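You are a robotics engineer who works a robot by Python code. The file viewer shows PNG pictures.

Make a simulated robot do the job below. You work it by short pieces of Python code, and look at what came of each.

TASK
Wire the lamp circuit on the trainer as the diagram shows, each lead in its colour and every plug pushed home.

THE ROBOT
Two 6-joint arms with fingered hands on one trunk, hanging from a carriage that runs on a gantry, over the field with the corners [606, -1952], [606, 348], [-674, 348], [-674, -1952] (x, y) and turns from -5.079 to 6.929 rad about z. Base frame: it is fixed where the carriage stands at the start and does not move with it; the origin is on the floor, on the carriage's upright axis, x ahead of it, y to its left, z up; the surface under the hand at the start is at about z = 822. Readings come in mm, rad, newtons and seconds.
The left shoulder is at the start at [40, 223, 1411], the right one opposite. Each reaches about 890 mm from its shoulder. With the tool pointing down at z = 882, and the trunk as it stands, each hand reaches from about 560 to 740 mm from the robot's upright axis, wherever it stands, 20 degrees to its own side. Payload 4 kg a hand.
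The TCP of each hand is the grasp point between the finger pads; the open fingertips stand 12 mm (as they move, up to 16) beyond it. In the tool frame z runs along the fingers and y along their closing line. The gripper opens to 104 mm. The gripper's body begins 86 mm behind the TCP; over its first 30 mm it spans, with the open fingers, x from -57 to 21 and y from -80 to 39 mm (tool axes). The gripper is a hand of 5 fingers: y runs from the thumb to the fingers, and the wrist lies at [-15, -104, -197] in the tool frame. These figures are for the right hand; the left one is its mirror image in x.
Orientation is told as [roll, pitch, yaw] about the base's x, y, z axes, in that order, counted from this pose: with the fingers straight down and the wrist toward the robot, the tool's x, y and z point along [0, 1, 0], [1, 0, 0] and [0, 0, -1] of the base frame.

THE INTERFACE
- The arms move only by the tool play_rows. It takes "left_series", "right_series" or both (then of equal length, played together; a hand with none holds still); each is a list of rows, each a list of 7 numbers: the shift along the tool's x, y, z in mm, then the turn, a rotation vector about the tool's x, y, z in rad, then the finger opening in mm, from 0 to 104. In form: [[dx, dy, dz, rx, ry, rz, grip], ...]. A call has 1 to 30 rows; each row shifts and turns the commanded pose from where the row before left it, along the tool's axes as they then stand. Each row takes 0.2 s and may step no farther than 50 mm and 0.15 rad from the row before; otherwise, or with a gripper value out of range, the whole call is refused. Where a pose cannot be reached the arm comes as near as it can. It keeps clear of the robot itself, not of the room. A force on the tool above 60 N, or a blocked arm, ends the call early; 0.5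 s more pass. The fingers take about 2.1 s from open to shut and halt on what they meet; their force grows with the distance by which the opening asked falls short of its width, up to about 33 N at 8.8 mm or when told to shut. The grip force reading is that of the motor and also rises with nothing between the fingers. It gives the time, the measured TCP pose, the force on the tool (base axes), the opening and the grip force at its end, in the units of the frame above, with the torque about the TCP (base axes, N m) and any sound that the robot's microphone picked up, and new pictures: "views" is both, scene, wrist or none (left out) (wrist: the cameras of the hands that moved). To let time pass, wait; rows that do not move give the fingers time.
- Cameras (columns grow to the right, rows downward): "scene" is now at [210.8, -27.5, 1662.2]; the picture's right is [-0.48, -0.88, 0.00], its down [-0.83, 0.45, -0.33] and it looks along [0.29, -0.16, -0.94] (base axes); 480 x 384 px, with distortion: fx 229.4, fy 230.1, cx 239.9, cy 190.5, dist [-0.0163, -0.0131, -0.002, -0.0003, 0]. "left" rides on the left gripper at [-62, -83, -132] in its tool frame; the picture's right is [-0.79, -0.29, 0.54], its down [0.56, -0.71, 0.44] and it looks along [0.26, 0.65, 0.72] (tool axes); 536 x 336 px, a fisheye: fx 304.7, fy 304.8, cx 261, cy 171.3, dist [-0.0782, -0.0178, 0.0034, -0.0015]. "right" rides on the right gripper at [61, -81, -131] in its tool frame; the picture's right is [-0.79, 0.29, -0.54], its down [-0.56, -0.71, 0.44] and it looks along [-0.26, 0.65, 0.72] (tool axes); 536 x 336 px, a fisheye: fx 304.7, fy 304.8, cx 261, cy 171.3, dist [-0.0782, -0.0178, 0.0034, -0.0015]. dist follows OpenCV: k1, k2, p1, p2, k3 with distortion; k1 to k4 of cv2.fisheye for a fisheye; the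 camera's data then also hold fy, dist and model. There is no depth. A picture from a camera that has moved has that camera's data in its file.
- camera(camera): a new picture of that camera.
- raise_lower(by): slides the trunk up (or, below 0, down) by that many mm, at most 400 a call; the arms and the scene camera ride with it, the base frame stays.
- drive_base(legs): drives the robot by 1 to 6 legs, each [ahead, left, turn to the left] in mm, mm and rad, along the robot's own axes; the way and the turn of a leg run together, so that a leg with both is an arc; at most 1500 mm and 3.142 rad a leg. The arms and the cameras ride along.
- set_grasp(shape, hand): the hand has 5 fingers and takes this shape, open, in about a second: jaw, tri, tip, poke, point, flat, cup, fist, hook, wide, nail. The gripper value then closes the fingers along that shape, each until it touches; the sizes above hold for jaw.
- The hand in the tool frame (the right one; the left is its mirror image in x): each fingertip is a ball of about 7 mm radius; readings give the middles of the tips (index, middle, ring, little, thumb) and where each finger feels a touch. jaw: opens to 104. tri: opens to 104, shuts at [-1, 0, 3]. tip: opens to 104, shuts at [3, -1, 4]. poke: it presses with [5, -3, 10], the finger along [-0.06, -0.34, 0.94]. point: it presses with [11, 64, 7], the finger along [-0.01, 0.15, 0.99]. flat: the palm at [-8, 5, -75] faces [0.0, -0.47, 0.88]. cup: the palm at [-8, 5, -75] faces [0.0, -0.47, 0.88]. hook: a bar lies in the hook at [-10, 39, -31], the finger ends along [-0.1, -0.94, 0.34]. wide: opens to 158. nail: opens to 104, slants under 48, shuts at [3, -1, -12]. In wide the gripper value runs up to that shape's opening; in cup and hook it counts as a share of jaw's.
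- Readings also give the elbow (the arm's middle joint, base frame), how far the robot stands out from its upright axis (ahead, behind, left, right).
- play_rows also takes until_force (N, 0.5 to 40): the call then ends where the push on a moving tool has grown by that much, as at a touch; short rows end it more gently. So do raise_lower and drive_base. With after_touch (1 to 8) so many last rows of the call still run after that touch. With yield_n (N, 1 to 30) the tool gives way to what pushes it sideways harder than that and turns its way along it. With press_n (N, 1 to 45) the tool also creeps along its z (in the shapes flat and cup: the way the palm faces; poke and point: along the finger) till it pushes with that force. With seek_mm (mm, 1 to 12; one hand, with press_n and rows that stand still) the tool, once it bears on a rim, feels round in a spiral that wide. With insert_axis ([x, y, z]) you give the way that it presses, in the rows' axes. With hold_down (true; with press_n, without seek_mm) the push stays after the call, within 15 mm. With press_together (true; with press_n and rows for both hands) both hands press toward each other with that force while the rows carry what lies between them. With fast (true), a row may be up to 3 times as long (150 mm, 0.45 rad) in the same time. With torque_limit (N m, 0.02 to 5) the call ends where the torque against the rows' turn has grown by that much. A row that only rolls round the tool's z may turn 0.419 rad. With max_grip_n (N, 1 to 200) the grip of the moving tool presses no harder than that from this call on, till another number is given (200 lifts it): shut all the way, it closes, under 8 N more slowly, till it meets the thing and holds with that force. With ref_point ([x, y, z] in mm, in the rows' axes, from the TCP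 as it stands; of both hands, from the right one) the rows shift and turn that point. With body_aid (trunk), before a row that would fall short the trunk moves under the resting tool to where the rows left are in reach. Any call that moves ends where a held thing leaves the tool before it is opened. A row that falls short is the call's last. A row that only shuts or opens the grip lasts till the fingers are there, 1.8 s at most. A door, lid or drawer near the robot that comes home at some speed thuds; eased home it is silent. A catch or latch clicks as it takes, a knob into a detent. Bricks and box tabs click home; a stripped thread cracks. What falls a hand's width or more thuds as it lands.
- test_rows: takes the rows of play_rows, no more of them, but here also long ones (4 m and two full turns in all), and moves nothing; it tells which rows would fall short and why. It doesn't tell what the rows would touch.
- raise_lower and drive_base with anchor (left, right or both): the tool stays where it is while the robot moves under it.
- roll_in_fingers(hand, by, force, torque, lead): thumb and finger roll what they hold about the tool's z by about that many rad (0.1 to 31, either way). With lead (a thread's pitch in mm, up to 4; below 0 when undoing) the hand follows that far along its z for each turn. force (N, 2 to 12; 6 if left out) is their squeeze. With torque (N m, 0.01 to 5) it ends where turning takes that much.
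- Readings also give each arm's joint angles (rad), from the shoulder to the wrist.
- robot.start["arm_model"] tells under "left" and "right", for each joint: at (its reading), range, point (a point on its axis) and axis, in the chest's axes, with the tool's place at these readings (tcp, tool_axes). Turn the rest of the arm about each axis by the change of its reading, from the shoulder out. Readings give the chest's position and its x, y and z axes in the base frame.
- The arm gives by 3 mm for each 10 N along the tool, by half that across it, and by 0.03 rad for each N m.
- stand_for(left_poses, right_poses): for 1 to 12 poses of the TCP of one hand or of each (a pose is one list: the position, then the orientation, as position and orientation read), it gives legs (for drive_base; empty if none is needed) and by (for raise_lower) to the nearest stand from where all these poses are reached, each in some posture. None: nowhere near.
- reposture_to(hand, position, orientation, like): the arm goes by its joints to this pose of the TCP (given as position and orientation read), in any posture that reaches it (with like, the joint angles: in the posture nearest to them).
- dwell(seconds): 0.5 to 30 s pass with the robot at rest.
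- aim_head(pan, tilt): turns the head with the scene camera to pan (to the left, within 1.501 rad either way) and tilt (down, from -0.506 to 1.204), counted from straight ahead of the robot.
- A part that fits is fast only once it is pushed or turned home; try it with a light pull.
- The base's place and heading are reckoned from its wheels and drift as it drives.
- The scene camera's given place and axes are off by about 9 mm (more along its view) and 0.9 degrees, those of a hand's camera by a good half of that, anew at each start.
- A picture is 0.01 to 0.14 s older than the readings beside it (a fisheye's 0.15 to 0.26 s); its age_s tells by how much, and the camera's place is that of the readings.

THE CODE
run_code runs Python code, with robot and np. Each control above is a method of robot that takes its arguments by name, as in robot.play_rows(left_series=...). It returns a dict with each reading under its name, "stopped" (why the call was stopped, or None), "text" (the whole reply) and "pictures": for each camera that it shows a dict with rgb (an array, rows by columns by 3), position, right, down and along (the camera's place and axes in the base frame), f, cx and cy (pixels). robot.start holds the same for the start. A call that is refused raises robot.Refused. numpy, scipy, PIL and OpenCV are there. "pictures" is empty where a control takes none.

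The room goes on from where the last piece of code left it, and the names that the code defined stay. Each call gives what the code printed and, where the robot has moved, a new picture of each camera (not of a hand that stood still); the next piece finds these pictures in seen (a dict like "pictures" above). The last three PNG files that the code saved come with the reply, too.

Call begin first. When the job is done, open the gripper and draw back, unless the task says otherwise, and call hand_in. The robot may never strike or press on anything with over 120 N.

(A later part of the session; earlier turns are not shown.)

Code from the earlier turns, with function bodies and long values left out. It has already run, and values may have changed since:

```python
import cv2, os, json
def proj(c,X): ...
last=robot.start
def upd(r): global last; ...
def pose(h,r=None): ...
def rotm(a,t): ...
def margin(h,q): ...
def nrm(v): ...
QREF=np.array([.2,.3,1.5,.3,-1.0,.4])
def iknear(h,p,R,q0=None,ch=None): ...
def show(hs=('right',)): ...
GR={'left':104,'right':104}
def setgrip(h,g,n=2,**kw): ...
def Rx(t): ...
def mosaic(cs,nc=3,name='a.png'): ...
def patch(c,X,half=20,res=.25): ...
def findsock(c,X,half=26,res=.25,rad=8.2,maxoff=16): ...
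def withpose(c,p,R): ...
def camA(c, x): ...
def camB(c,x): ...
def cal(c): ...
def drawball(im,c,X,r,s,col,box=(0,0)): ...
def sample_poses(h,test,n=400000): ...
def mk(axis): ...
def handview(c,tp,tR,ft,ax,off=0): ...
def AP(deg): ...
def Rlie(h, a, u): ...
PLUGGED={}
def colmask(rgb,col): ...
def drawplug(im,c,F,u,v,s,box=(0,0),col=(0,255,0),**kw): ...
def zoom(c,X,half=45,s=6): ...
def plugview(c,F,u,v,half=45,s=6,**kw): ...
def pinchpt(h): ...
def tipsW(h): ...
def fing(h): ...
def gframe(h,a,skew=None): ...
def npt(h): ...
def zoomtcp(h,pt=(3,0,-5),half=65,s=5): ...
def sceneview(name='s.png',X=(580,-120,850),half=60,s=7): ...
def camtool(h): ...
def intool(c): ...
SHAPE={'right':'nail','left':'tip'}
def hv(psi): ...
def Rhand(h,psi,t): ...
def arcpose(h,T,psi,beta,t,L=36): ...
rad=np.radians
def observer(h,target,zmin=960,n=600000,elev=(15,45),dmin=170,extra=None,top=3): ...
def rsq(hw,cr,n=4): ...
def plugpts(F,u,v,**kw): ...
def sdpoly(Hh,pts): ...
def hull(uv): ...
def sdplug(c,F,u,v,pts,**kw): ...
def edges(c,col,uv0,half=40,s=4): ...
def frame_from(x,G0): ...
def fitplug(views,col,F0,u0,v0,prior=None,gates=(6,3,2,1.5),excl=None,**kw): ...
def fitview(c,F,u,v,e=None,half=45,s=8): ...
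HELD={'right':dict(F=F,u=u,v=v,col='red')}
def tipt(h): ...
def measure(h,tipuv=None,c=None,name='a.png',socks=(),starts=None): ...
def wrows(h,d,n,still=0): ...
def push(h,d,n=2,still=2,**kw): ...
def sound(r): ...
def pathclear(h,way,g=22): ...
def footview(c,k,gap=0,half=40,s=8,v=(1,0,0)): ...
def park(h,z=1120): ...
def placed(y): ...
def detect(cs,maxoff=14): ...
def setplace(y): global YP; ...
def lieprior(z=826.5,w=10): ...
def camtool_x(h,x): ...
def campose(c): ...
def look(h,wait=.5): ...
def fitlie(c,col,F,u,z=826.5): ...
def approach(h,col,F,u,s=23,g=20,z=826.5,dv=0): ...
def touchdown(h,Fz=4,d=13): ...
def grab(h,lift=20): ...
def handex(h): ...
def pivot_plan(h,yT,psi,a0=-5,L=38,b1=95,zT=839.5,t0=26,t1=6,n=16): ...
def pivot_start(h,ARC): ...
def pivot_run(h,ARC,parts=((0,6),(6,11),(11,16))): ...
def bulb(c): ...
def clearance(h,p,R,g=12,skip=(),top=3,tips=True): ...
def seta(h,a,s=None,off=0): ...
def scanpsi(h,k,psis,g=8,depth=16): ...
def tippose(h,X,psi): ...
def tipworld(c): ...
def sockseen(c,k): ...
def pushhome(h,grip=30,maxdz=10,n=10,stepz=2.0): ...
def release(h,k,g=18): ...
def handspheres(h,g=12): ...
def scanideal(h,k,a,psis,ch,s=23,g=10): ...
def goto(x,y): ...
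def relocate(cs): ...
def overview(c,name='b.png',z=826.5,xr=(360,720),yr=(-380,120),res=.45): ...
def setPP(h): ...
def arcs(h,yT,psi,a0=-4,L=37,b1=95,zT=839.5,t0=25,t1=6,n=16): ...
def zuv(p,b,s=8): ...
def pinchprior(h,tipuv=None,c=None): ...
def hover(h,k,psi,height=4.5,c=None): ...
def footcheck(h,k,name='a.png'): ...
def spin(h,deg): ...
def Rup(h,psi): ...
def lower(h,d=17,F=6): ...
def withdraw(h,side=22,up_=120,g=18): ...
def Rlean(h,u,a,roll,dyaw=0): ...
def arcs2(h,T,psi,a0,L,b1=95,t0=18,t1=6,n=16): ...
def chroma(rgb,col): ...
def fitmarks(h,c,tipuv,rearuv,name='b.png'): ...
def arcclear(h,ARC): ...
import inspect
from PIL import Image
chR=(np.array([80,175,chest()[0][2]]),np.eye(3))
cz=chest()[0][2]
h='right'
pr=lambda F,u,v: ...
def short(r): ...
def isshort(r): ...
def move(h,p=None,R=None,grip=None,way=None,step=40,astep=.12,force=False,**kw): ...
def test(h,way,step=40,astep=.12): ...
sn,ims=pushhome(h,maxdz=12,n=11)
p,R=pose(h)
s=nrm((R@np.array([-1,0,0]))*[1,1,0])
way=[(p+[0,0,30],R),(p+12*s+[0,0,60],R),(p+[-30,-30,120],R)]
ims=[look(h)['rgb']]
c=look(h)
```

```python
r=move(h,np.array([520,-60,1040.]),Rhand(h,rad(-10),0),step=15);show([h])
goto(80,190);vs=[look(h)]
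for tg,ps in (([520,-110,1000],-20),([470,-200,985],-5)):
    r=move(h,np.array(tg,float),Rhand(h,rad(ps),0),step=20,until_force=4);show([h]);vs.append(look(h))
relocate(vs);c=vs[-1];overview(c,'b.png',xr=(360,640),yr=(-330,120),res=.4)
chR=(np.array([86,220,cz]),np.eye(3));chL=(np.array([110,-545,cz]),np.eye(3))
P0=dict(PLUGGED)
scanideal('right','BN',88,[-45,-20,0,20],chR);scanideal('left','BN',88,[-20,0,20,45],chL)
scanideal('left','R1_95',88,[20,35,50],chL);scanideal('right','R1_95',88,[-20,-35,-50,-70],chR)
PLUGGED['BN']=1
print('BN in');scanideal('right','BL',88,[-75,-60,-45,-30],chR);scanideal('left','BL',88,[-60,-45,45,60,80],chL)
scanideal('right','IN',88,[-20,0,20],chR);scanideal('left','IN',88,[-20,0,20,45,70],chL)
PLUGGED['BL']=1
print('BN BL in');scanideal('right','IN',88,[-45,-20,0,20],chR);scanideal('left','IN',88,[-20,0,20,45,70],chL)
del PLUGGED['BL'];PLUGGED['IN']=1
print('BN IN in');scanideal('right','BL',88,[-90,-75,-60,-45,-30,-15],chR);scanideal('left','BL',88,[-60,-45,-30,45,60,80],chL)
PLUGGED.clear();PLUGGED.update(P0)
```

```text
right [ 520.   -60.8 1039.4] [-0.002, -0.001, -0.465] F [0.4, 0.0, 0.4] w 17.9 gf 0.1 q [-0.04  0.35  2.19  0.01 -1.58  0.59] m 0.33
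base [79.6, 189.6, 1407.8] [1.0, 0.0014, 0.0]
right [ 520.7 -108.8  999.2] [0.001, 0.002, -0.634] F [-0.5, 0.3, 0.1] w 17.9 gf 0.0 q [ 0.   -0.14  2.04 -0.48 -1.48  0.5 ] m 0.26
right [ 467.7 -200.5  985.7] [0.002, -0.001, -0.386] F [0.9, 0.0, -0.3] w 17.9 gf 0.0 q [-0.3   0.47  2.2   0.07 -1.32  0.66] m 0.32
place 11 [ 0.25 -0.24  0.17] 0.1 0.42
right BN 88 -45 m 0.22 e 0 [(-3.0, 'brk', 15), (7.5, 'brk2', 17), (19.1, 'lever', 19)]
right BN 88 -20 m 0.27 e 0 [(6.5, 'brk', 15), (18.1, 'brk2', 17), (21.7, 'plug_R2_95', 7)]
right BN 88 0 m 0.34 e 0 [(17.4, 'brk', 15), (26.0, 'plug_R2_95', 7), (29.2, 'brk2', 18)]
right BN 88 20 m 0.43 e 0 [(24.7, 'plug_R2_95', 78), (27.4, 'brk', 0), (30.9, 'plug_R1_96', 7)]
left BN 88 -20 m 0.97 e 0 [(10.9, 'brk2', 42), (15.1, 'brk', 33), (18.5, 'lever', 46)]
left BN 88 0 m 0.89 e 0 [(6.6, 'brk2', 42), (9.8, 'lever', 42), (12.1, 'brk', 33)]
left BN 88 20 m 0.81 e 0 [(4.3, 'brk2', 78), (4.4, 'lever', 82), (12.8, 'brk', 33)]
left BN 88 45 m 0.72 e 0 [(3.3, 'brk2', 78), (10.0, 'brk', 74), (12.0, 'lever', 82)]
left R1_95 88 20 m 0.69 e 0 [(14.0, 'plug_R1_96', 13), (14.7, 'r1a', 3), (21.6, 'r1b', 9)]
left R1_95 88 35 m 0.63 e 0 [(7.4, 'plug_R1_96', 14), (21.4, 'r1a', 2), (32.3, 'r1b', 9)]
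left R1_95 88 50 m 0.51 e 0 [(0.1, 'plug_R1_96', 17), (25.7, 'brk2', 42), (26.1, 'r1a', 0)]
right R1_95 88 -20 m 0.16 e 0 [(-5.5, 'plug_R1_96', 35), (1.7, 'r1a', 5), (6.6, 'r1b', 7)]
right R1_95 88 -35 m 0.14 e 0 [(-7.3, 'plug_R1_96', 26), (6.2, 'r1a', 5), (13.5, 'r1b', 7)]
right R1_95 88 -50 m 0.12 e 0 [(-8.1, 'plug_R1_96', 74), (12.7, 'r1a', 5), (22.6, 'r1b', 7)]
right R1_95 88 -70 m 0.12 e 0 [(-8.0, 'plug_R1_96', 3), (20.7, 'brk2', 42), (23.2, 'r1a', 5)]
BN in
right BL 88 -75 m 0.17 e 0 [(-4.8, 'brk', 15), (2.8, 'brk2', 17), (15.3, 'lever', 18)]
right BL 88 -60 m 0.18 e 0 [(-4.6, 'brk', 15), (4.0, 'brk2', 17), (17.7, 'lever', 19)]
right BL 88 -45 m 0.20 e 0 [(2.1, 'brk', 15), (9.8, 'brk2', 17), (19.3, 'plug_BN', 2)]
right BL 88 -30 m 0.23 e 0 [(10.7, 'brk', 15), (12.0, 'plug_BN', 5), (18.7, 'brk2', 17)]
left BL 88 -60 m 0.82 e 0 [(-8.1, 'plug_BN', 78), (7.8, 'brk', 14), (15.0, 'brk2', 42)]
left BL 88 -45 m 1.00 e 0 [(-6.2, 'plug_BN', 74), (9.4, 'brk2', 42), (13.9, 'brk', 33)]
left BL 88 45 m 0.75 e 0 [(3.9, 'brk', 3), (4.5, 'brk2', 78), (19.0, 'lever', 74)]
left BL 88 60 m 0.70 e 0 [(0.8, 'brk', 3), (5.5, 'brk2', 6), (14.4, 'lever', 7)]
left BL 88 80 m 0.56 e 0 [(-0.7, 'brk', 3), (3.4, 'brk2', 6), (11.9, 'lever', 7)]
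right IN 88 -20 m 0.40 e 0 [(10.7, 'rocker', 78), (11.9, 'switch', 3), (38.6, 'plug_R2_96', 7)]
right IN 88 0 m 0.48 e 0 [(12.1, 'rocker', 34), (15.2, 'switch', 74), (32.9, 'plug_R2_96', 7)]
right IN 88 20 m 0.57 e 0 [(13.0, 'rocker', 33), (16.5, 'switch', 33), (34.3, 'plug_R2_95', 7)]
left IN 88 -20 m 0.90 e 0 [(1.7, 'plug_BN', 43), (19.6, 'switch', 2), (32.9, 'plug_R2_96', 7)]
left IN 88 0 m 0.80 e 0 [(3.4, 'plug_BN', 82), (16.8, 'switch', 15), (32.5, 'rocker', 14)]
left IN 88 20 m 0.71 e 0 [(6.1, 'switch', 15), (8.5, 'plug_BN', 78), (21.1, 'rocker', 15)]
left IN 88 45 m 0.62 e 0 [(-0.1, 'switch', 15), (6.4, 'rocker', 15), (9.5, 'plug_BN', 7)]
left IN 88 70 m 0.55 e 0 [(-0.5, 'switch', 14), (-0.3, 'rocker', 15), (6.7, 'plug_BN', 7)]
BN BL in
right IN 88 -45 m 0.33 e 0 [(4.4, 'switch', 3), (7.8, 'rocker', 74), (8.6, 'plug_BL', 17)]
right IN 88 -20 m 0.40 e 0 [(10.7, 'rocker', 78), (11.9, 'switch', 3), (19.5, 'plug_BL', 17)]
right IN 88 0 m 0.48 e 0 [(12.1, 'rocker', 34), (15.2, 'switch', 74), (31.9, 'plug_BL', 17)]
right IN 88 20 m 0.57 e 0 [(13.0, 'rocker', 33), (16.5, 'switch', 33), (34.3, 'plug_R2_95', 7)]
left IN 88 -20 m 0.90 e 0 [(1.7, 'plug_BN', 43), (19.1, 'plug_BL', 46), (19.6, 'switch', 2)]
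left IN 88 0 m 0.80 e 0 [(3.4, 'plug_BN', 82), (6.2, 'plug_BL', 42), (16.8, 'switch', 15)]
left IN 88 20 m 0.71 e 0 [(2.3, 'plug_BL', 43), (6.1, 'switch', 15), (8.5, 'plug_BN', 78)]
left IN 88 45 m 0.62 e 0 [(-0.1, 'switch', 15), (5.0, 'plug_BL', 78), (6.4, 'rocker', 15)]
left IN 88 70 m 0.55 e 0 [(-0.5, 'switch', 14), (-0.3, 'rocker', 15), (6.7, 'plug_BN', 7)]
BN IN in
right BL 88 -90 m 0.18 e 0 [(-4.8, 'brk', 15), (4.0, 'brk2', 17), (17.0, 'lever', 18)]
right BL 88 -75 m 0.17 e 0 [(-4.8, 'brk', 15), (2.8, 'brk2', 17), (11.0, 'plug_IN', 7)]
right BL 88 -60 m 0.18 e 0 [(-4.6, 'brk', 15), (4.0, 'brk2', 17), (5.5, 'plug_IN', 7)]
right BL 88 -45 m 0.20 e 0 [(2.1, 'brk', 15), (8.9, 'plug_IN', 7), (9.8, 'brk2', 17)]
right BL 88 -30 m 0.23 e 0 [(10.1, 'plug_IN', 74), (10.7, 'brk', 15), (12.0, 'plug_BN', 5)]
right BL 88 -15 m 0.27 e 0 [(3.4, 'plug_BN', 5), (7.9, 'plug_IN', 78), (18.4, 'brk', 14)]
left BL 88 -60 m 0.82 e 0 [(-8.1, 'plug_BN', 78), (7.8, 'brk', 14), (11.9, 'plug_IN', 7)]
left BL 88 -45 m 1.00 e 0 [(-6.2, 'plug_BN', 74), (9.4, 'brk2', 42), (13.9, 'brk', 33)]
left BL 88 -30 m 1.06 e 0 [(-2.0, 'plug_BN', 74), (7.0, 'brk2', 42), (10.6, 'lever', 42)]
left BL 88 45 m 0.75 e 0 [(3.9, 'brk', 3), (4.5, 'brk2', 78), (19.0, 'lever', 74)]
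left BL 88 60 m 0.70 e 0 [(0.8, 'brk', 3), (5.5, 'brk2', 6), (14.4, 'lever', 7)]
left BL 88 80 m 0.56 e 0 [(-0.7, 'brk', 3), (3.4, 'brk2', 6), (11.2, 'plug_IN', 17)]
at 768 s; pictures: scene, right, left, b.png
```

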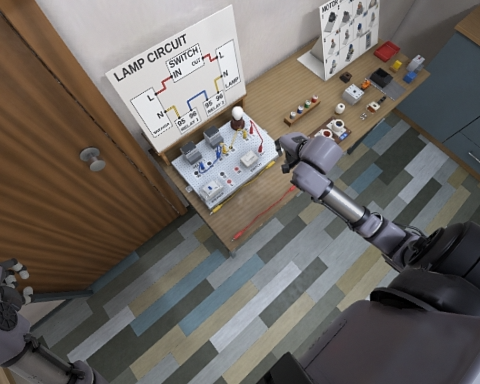

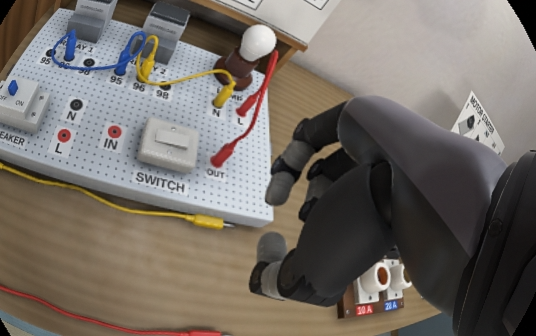

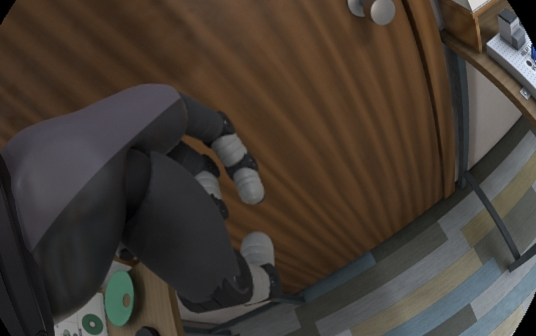

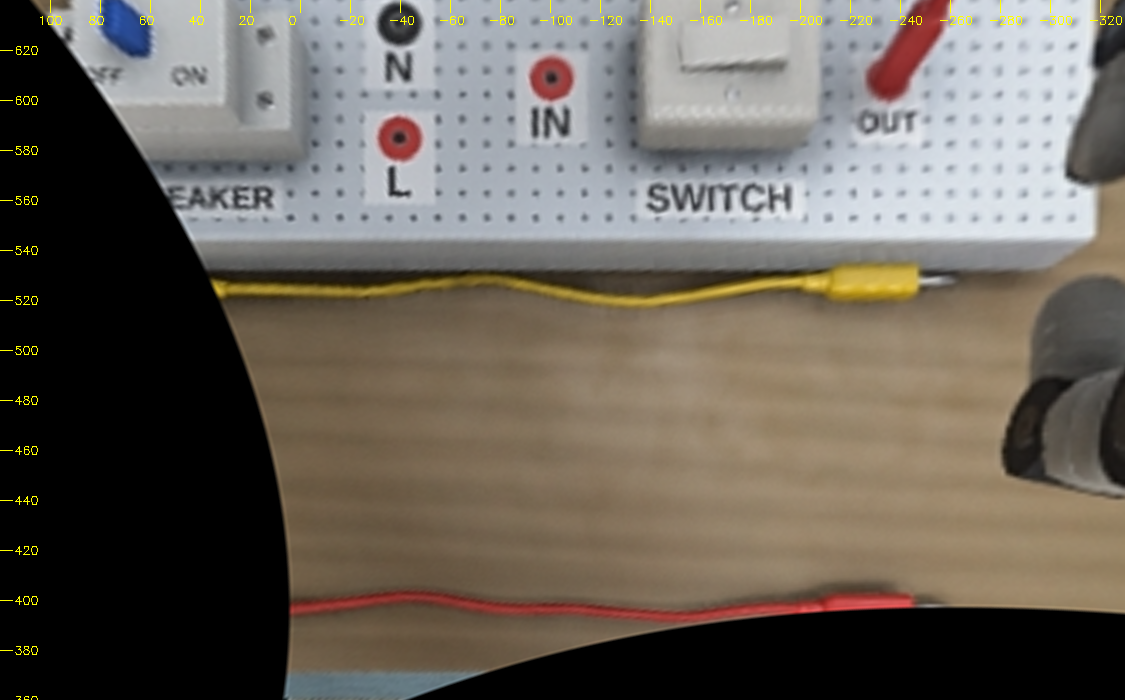

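```python
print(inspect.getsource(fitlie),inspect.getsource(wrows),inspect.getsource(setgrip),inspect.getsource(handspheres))
SKEW=(6,22,0)
F,u,im=fitlie(c,'yellow',np.array([527,-246,826.5]),np.array([0,-1.,0]));print(F,u)
G=F-17*u
for ps in (-90,-80):
  for t in (10,20,30):
    R=Rhand(h,rad(ps),rad(t));p=G+[-1.5,0,12.5]-R@npt(h);q,e=iknear(h,p,R,QREF);print(ps,t,'m %.2f e %.0f'%(margin(h,q),e),clearance(h,p,R,0))
R=Rhand(h,rad(-90),rad(20));p=G+[-1.5,0,12.5]-R@npt(h);test(h,[(p+[-20,0,60],R),(p,R),(p+[-60,0,0],R)],25,.12)
```

```text
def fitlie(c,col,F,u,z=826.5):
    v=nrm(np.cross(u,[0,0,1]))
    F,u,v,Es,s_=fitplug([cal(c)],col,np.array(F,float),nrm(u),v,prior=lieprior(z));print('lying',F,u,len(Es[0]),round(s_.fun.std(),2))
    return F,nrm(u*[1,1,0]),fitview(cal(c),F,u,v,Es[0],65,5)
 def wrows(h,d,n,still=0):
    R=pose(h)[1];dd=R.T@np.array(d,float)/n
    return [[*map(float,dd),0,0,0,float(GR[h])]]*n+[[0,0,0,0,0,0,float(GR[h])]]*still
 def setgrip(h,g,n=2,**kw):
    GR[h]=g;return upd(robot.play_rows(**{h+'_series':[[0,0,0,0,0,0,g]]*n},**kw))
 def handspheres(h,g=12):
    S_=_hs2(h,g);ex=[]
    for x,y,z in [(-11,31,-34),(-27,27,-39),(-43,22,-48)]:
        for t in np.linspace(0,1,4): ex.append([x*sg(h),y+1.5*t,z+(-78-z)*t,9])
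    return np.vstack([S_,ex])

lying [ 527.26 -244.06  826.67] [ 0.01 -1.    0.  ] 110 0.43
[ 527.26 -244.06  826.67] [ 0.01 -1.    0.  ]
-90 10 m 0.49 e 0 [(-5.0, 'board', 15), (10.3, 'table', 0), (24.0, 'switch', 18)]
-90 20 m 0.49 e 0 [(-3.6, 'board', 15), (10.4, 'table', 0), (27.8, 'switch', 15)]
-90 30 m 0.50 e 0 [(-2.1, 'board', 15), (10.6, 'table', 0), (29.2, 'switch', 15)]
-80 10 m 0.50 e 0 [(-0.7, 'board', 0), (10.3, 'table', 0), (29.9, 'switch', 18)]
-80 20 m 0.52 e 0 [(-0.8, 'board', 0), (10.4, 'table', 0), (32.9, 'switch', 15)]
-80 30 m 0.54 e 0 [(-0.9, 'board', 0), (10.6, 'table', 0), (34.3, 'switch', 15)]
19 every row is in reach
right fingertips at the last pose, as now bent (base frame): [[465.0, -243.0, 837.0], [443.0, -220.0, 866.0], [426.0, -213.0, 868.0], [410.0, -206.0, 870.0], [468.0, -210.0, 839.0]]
at 768 s; pictures: scene
```

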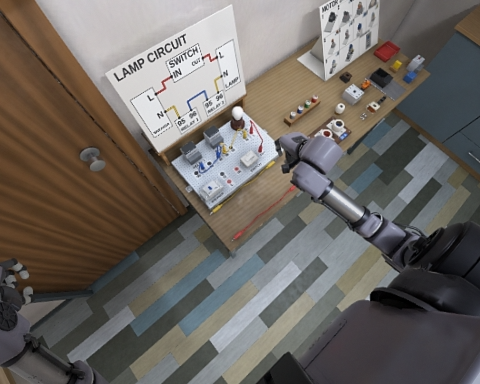

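```python
Rp=Rhand(h,rad(-70),rad(22))
r=move(h,np.array([490,-140,930.]),Rp,step=20,until_force=4)
upd(robot.set_grasp(shape='poke',hand=h));SHAPE[h]='poke';show([h]);print(last[h+'_fingertips'],last[h+'_grip_width'])
GR[h]=float(np.clip(last[h+'_grip_width'],0,104))
c=look(h);pm,Rm=pose(h)
print('finger dir',Rm@np.array([-.06,-.34,.94]));print(np.array(last[h+'_fingertips'])@Rm.T+pm)
```

```text
right [ 490.5 -139.5  928.3] [0.374, 0.098, -1.466] F [-0.2, 0.8, -0.8] w 0.3 gf 0.1 q [-0.17 -0.09  1.9  -0.61 -1.35  1.6 ] m 0.31
[[6.0, 3.1, 3.8], [-9.4, -3.0, -42.9], [-26.5, -7.5, -51.2], [-41.9, -9.4, -55.1], [12.3, -1.6, -37.2]] 0.3
finger dir [ 0.24  0.45 -0.86]
[[ 497.09 -138.73  927.24]
 [ 464.38 -142.48  968.17]
 [ 446.31 -141.06  969.86]
 [ 429.   -140.42  971.08]
 [ 481.47 -141.44  969.15]]
at 774 s; pictures: scene, right
```

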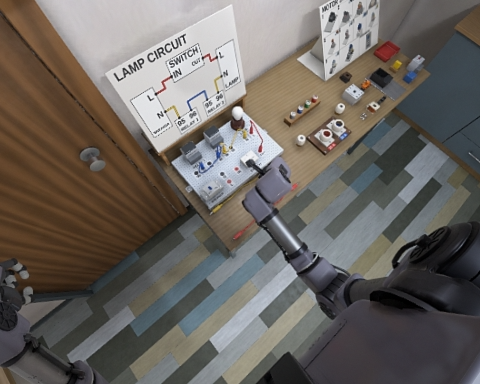

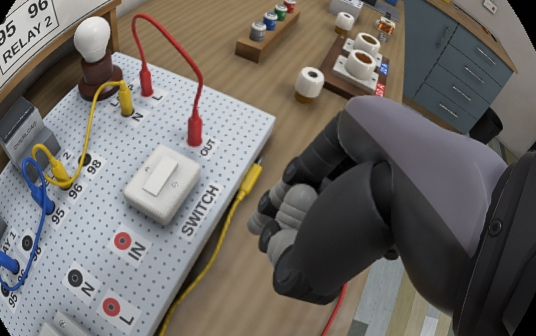

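```python
PT=np.array(last[h+'_fingertips'][0])
def ptip(): p,R=pose(h);return p+R@PT
overview(c,'b.png',z=823,xr=(460,580),yr=(-290,-40),res=.25)
r=move(h,np.array([525,-138,858])-Rp@PT,Rp,step=10,until_force=3);show([h]);print(ptip())
c=look(h);cc=cal(c);pw,Rw=campose(c);tw=pw+Rw@PT;print('tip by cam',tw)
im,b=zoom(cc,np.array([524,-138,835.]),60,6)
for X,col in (([tw[0],tw[1],822],(0,255,255)),(tw,(255,0,255)),([534.3,-138,850.6],(255,0,0)),([534.3,-138,822],(255,0,0))):
    cv2.drawMarker(im,tuple((((proj(cc,np.array(X,float))[0]-b)+.5)*6-.5).round().astype(int).tolist()),col,0,14)
mosaic([im],1,'a.png')
```

```text
right [ 517.3 -139.5  860.2] [0.375, 0.098, -1.467] F [0.1, 0.4, 0.2] w 0.3 gf 0.1 q [-0.1  -0.07  1.61 -0.63 -1.16  1.75] m 0.34
[ 523.79 -138.62  859.14]
tip by cam [ 523.68 -138.57  858.99]
at 778 s; pictures: scene, right, b.png, a.png
```

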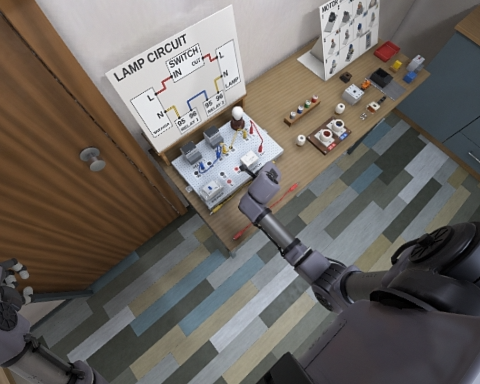

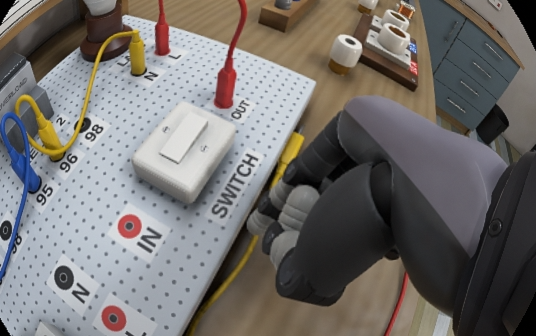

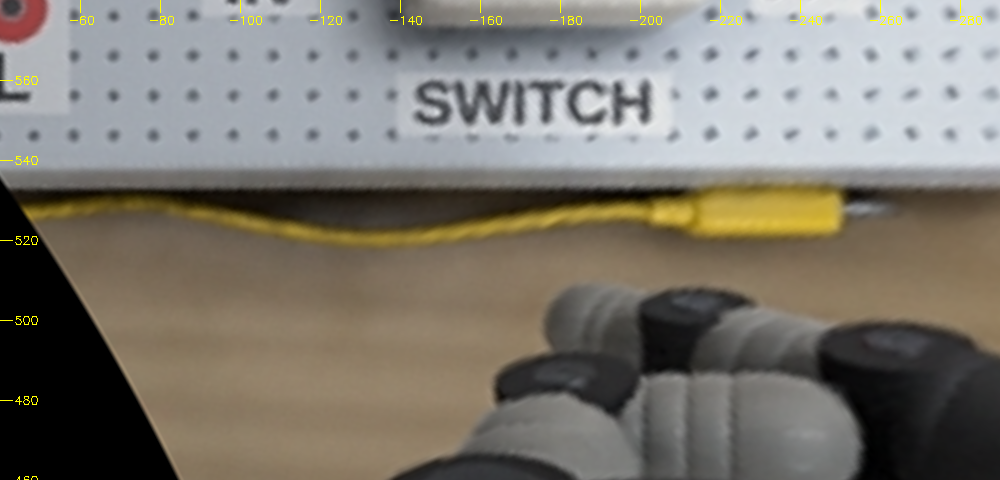

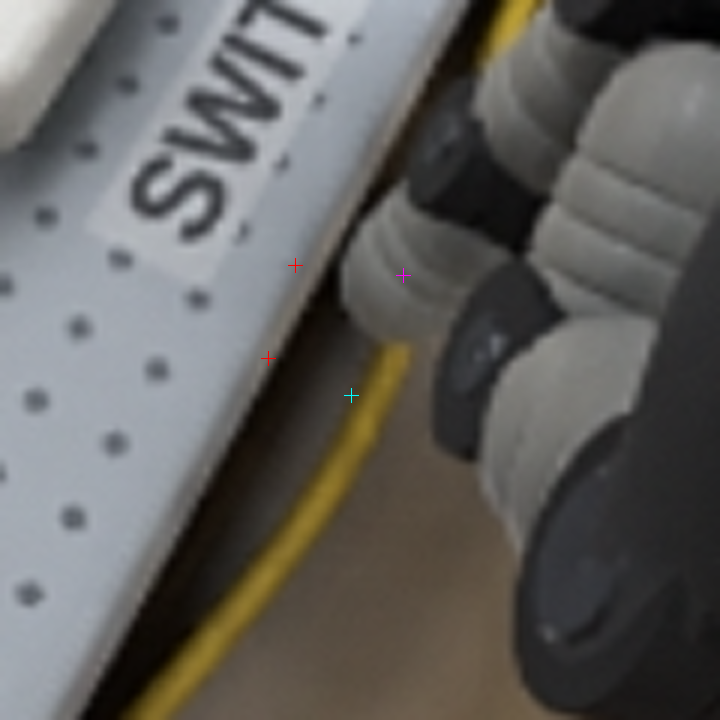

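```python
push(h,[1.2,1.5,0],n=1,still=1)
r=push(h,[0,0,-33],n=22,still=0,until_force=2);show([h]);print(ptip(),last.get(h+'_touch'),r['stopped'])
ims=[zoomtcp(h,pt=PT,half=60,s=5)]
r=push(h,[-15,-8,0],n=6,still=1,until_force=6);show([h]);print(ptip(),last.get(h+'_touch'),r['stopped'])
ims.append(zoomtcp(h,pt=PT,half=60,s=5));mosaic(ims,2,'a.png')
```

```text
STOPPED: stopped in row 22 (right hand): the force on the tool changed by as much as was asked; the commanded pose now lies on the row's line, as far along as the tool got
right [ 520.4 -136.4  830.1] [0.377, 0.098, -1.468] F [0.4, 0.1, -0.3] w 0.3 gf 0.1 q [-0.09 -0.07  1.5  -0.66 -1.08  1.82] m 0.34
[ 526.9  -135.53  829.05] None stopped in row 22 (right hand): the force on the tool changed by as much as was asked; the commanded pose now lies on the row's line, as far along as the tool got
right [ 505.8 -144.6  830.5] [0.377, 0.098, -1.468] F [0.0, -0.1, 0.3] w 0.3 gf 0.0 q [-0.13 -0.05  1.54 -0.64 -1.08  1.81] m 0.35
[ 512.3  -143.73  829.45] None None
at 785 s; pictures: scene, right, a.png
```

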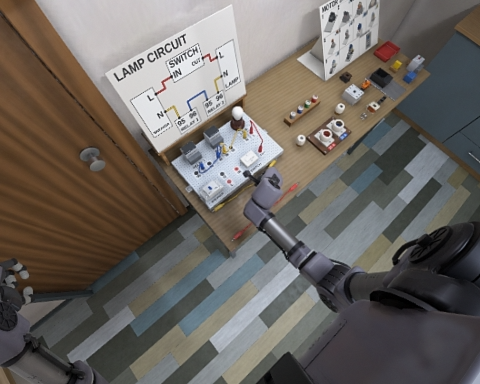

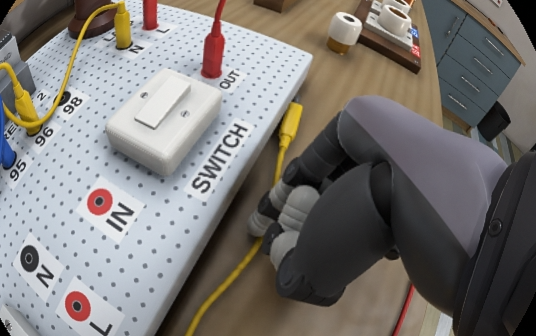

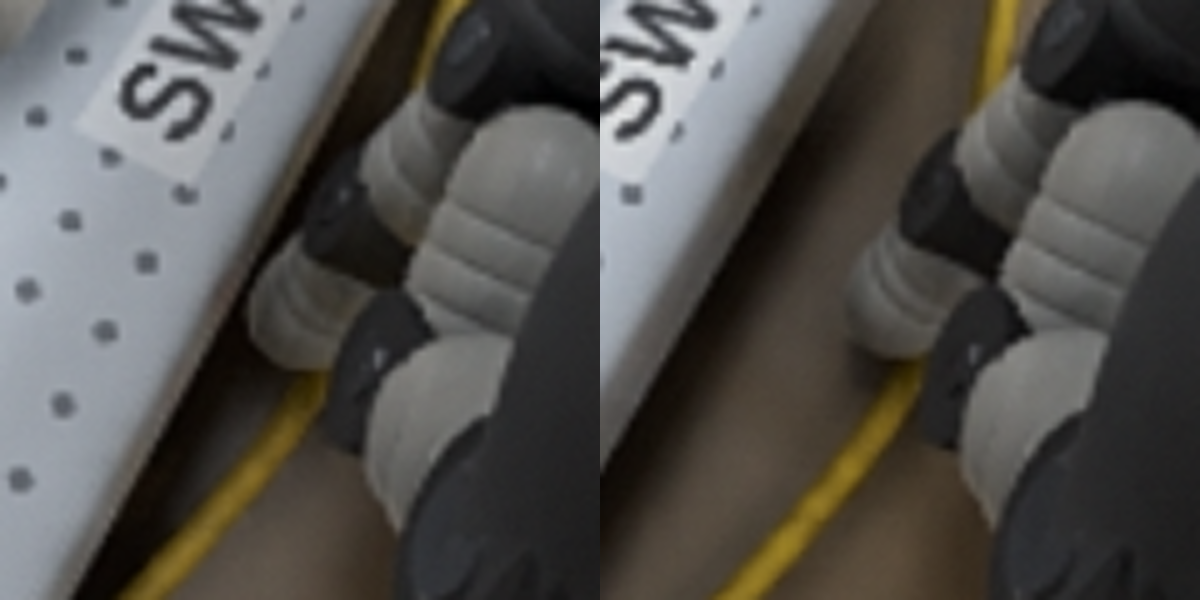

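```python
def pmove(X,step=3):
    d=np.array(X,float)-ptip();r=push(h,d,n=int(np.ceil(np.linalg.norm(d)/step)),still=1,until_force=6);print(ptip(),last[h+'_contact_force'],r['stopped'],isshort(r))
pmove([503,-180,828.8]);pmove([499,-193,828.8])
c=look(h);overview(c,'b.png',z=825,xr=(440,580),yr=(-290,40),res=.3)
```

```text
[ 503.1  -179.63  828.55] [0.6, -0.8, 1.5] None []
[ 499.   -193.93  830.15] [-0.5, 0.7, 0.3] None []
at 790 s; pictures: scene, right, b.png
```

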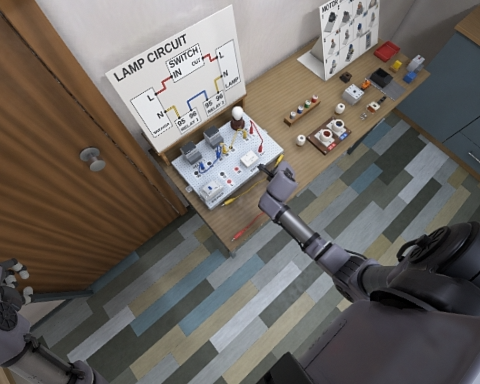

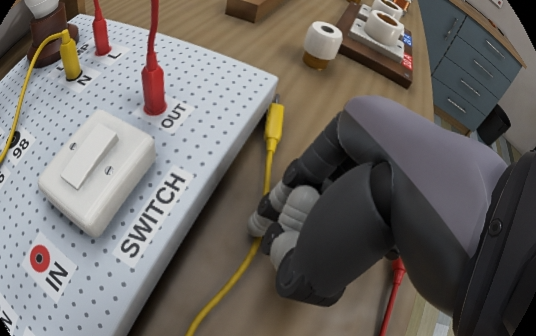

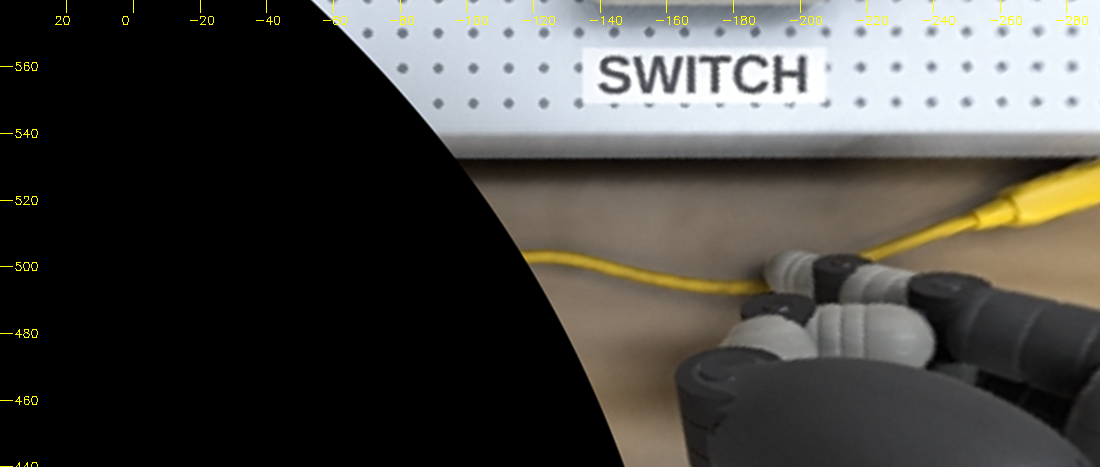

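```python
pmove([455,-185,828.8]);pmove([459,-185,834]);pmove([462,-185,900],10)
r=move(h,np.array([480,-190,985.]),Rhand(h,rad(-5),0),step=20,until_force=4);c=look(h);overview(c,'b.png',xr=(380,600),yr=(-350,80),res=.35)
```

```text
[ 454.89 -183.52  827.79] [0.2, 0.1, -0.4] None []
[ 458.69 -186.02  834.79] [0.4, 0.2, -0.6] None []
[ 462.29 -185.62  900.09] [0.9, 0.5, -0.2] None []
at 804 s; pictures: scene, right, b.png
```

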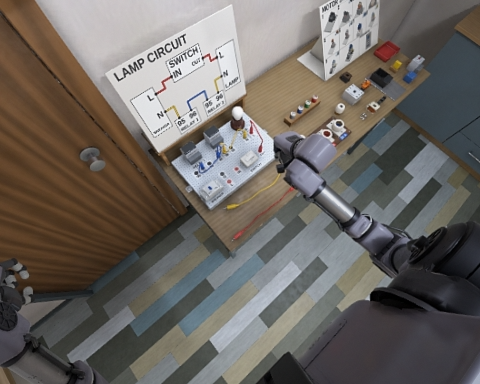

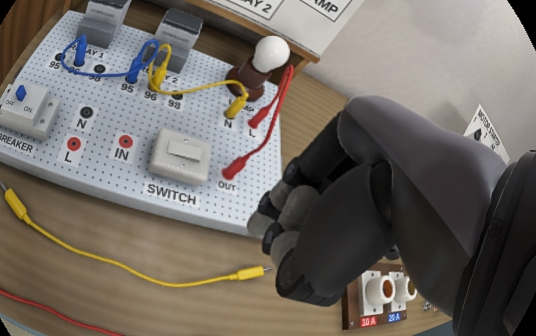

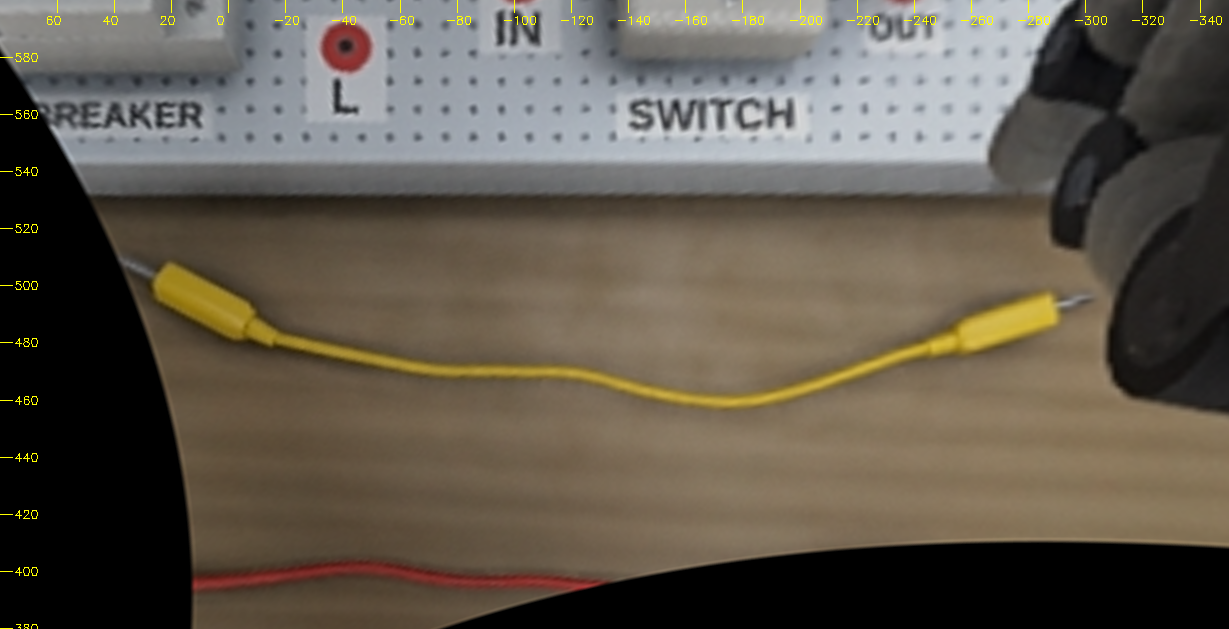

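```python
SKEW=(6,22,0)
FR,uR,im=fitlie(c,'yellow',[492,-289,826.5],[.29,-.96,0]);FL,uL,im2=fitlie(c,'yellow',[502,23,826.5],[.47,.88,0])
for hh,F_,u_ in (('right',FR,uR),('left',FL,uL)):
    R=Rlie(hh,0.,u_);G=F_-22*u_;print(hh,G,clearance(hh,G-R@npt(hh),R,20,skip=('table',)))
```

```text
lying [ 491.18 -285.75  826.68] [ 0.3  -0.95  0.  ] 98 0.48
lying [501.24  23.33 826.68] [ 0.4   0.92 -0.  ] 66 0.78
right [ 484.63 -264.75  826.68] [(4.3, 'board', 7), (35.3, 'cap', 82), (63.3, 'plug_OUT', 7)]
left [492.48   3.15 826.68] [(-7.1, 'board', 6), (15.5, 'brk', 7), (19.3, 'brk2', 7)]
at 804 s; pictures: none, as the robot has not moved
```

```python
def nudge(C,n,d,ps,t=10):
    R=Rhand(h,rad(ps),rad(t));R=rotm(np.array([0,1.,0]),rad(-12))@R
    S=np.array([*(C[:2]+15*n[:2]),829.5])
    way=[(S+[0,0,70]-R@PT,R),(S+[0,0,20]-R@PT,R)];test(h,way+[(S-R@PT,R),(S+[d[0],d[1],0]-R@PT,R)],25)
    print('finger',R@np.array([-.06,-.34,.94]))
    move(h,way=way,step=20,until_force=4);r=move(h,S-R@PT,R,step=3,until_force=2);print(ptip())
    pmove(ptip()+[d[0],d[1],0]);pmove(ptip()+[4,0,8]);pmove(ptip()+[0,0,65],12)
nudge(FR-17*uR,np.array([.95,.3]),(-17,0),0)
nudge(FL-17*uL,np.array([.92,-.4]),(-28,0),15)
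r=move(h,np.array([480,-160,985.]),Rhand(h,rad(-5),0),step=20,until_force=4)
upd(robot.set_grasp(shape='nail',hand=h));SHAPE[h]='nail';setgrip(h,20,3,max_grip_n=200)
c=look(h);overview(c,'b.png',xr=(380,600),yr=(-350,80),res=.35)
```

```text
9 every row is in reach
right fingertips at the last pose, as now bent (base frame): [[484.0, -265.0, 830.0], [466.0, -287.0, 874.0], [458.0, -303.0, 878.0], [451.0, -319.0, 880.0], [472.0, -271.0, 872.0]]
finger [-0.14  0.19 -0.97]
[ 501.87 -266.77  828.44]
[ 484.57 -266.28  828.53] [-0.2, 0.0, -0.4] None []
[ 489.17 -265.48  837.63] [-0.4, -0.1, 1.1] None []
[ 488.17 -266.78  902.53] [0.1, -0.8, -0.5] None []
17 every row is in reach
right fingertips at the last pose, as now bent (base frame): [[480.0, 1.0, 829.0], [468.0, -22.0, 875.0], [465.0, -39.0, 879.0], [461.0, -56.0, 882.0], [470.0, -5.0, 872.0]]
finger [-0.18  0.1  -0.98]
[507.3    1.39 828.63]
[478.81   1.19 831.43] [0.8, -0.4, 0.6] None []
[484.1    1.29 839.33] [0.6, -0.3, 0.2] None []
[482.8    2.09 903.42] [0.1, 0.8, 0.1] None []
at 852 s; pictures: scene, right, b.png
```

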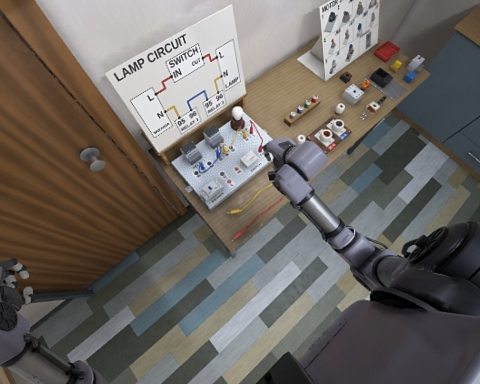

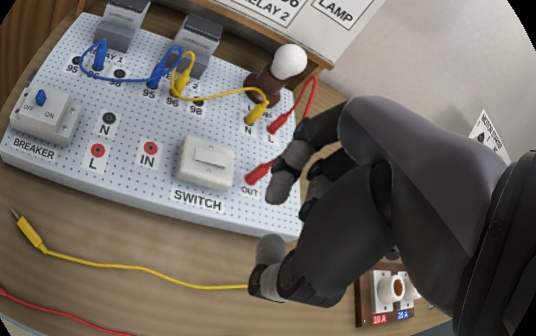

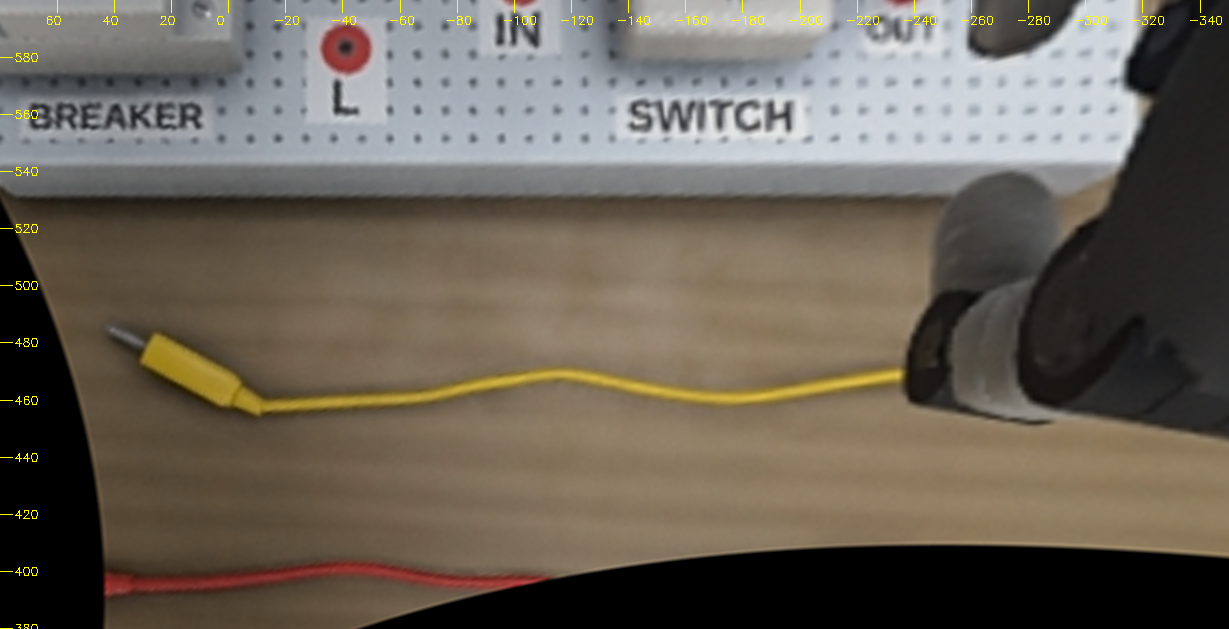

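```python
r=move(h,np.array([470,-270,905.]),Rhand(h,rad(10),0),step=20,until_force=4);c=look(h)
F,u,im=fitlie(c,'yellow',FR+[-15,0,0],uR)
F,u,im2=approach(h,'yellow',F,u,s=22);show([h]);mosaic([im,im2],2,'a.png')
```

```text
lying [ 472.93 -286.48  826.69] [ 0.07 -1.   -0.  ] 148 0.38
clear at grasp [(9.0, 'board', 7), (35.9, 'cap', 82), (71.4, 'plug_OUT', 7)]
lying [ 471.07 -285.64  826.7 ] [ 0.06 -1.   -0.  ] 152 0.45
corr [ -0.61  -0.35 -11.  ]
right [ 470.8 -267.5  825.9] [-0.001, 0.002, -0.204] F [-0.1, 0.3, 0.1] w 20.2 gf 0.0 q [-0.28  0.49  1.63  0.27 -0.72  0.35] m 0.87
at 860 s; pictures: scene, right, a.png
```

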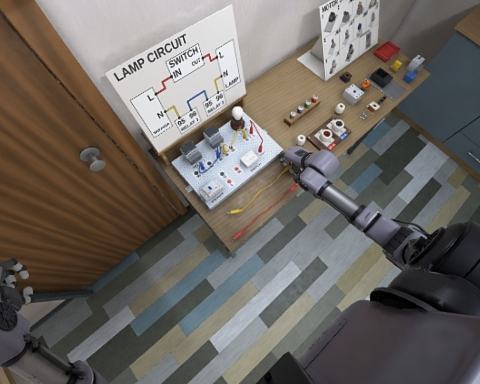

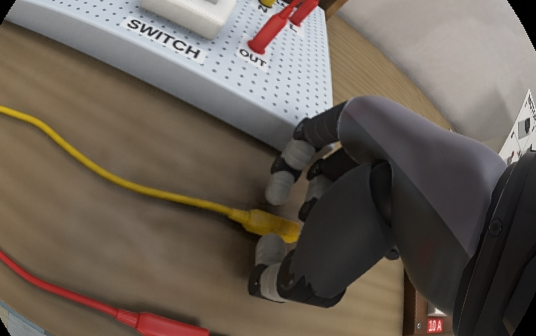

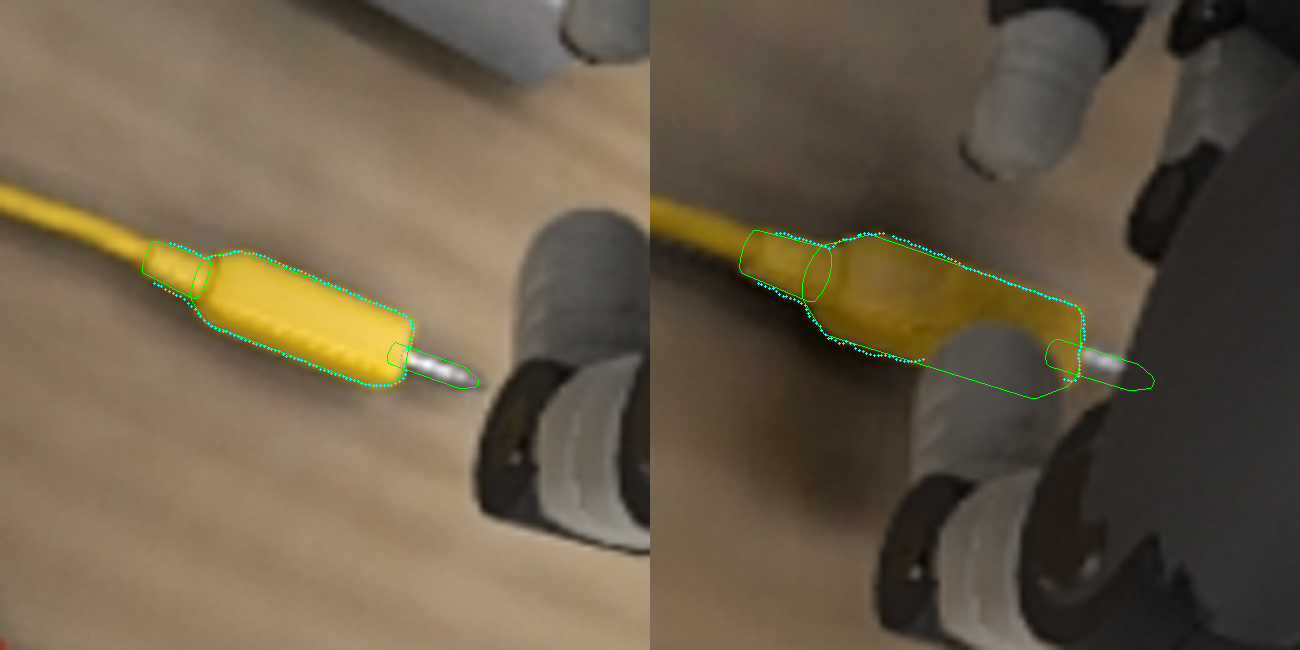

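```python
touchdown(h);ims=grab(h);setgrip(h,0,5,max_grip_n=9);r=push(h,[0,0,30],n=5);print(isshort(r));show([h]);fing(h)
ims.append(zoomtcp(h,pt=npt(h),half=50));mosaic(ims,3,'a.png')
setPP(h);SKEW=(6.3,21,0);HELD[h]=dict(col='yellow',s=22);seta(h,0)
```

```text
right [ 469.5 -268.1  815.1] [-0.003, 0.0, -0.203] F [0.0, 0.0, 1.6] w 20.4 gf 0.0 q [-0.27  0.47  1.59  0.27 -0.69  0.32] m 0.87
[[ 486.77 -264.06  827.48]
 [ 451.99 -262.41  828.19]]
  tips [  7.4  16.1 -12.4] [  2.  -18.3 -13.1] touch [[8.5, 14.3, -4.8], None, None, None, [5.9, -14.2, -5.5]]
right [ 469.7 -267.9  814.7] [-0.001, 0.0, -0.203] F [0.1, 0.1, 2.3] w 8.7 gf 4.8 q [-0.27  0.47  1.59  0.27 -0.69  0.32] m 0.87
  tips [  6.9   8.6 -12.2] [  1.  -13.3 -14. ] touch [[6.2, 6.3, -10.2], None, None, None, [3.6, -7.7, -12.5]]
right [ 469.1 -267.   832.3] [-0.003, 0.002, -0.203] F [-0.7, -0.8, 0.2] w 7.6 gf 4.7 q [-0.29  0.5   1.66  0.27 -0.74  0.36] m 0.86
  tips [  6.9   8.6 -12.2] [ -0.3 -13.9 -13. ] touch [[5.2, 3.5, -12.3], None, None, None, [2.0, -7.3, -12.7]]
[]
right [ 468.7 -267.7  863.3] [-0.003, 0.002, -0.203] F [-0.6, 0.1, 0.0] w 7.6 gf 9.2 q [-0.33  0.56  1.76  0.28 -0.8   0.43] m 0.75
  tips [  6.9   8.6 -12.2] [ -0.3 -12.5 -13.2] touch [[5.2, 4.7, -12.4], None, None, None, [2.0, -7.0, -12.9]]
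PP [  3.3   -1.95 -12.7 ]
at 869 s; pictures: scene, right, a.png
```

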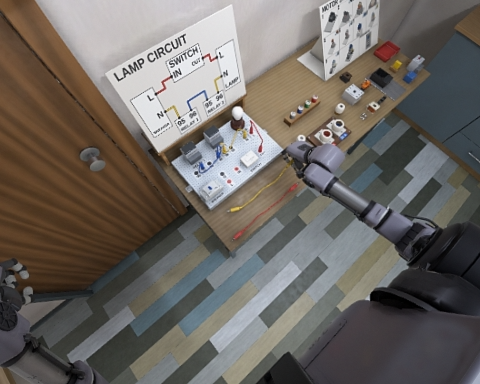

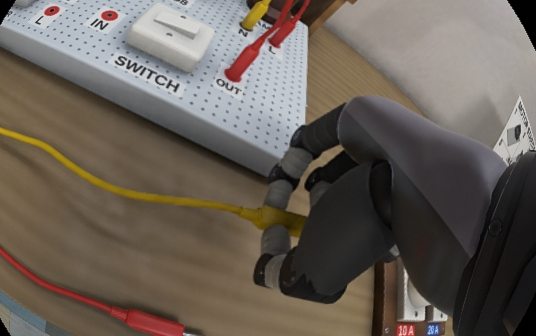

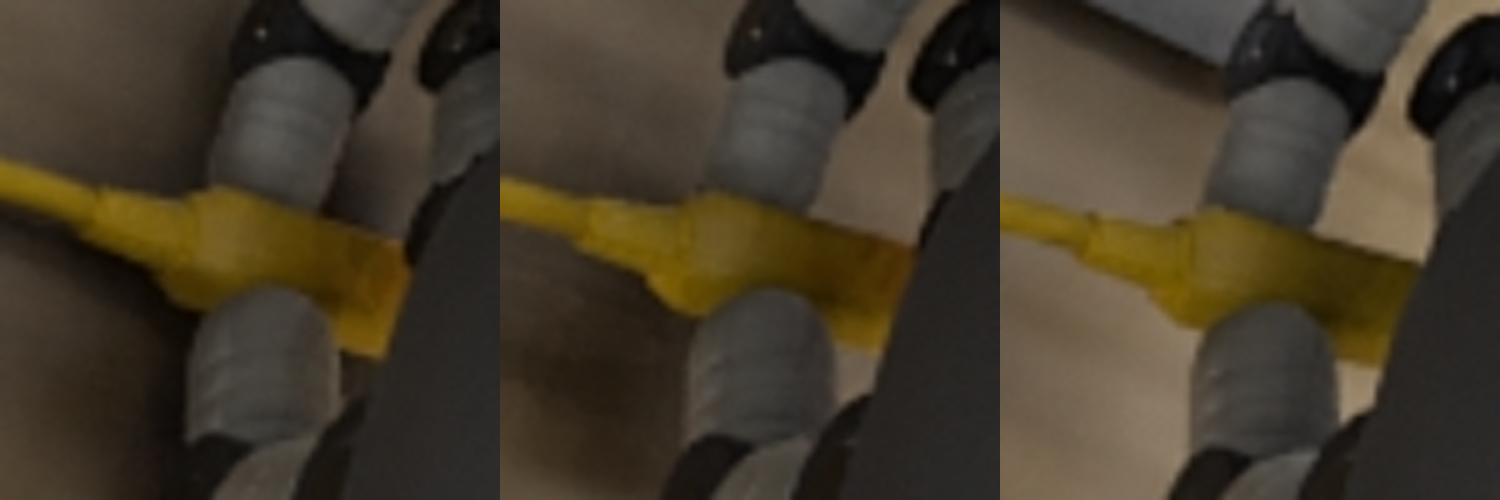

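```python
for yT in (-85,-110,-200,-230):
    print(yT,end=' ');arcclear(h,arcs(h,yT,rad(78),a0=-4,L=38,b1=93))
```

```text
-85 [(1.7, 'board'), (20.8, 'switch'), (24.0, 'table'), (37.6, 'brk'), (38.1, 'rocker')] [(0.34, 0), (0.53, 0)]
-110 [(1.7, 'board'), (6.8, 'switch'), (21.4, 'rocker'), (24.0, 'table'), (56.2, 'brk')] [(0.34, 0), (0.54, 0)]
-200 [(-4.7, 'switch'), (1.7, 'board'), (5.1, 'plug_OUT'), (11.9, 'rocker'), (24.0, 'table')] [(0.35, 0), (0.56, 0)]
-230 [(1.7, 'board'), (1.7, 'plug_OUT'), (15.9, 'switch'), (24.0, 'table'), (28.8, 'rocker')] [(0.36, 0), (0.56, 0)]
at 869 s; pictures: none, as the robot has not moved
```

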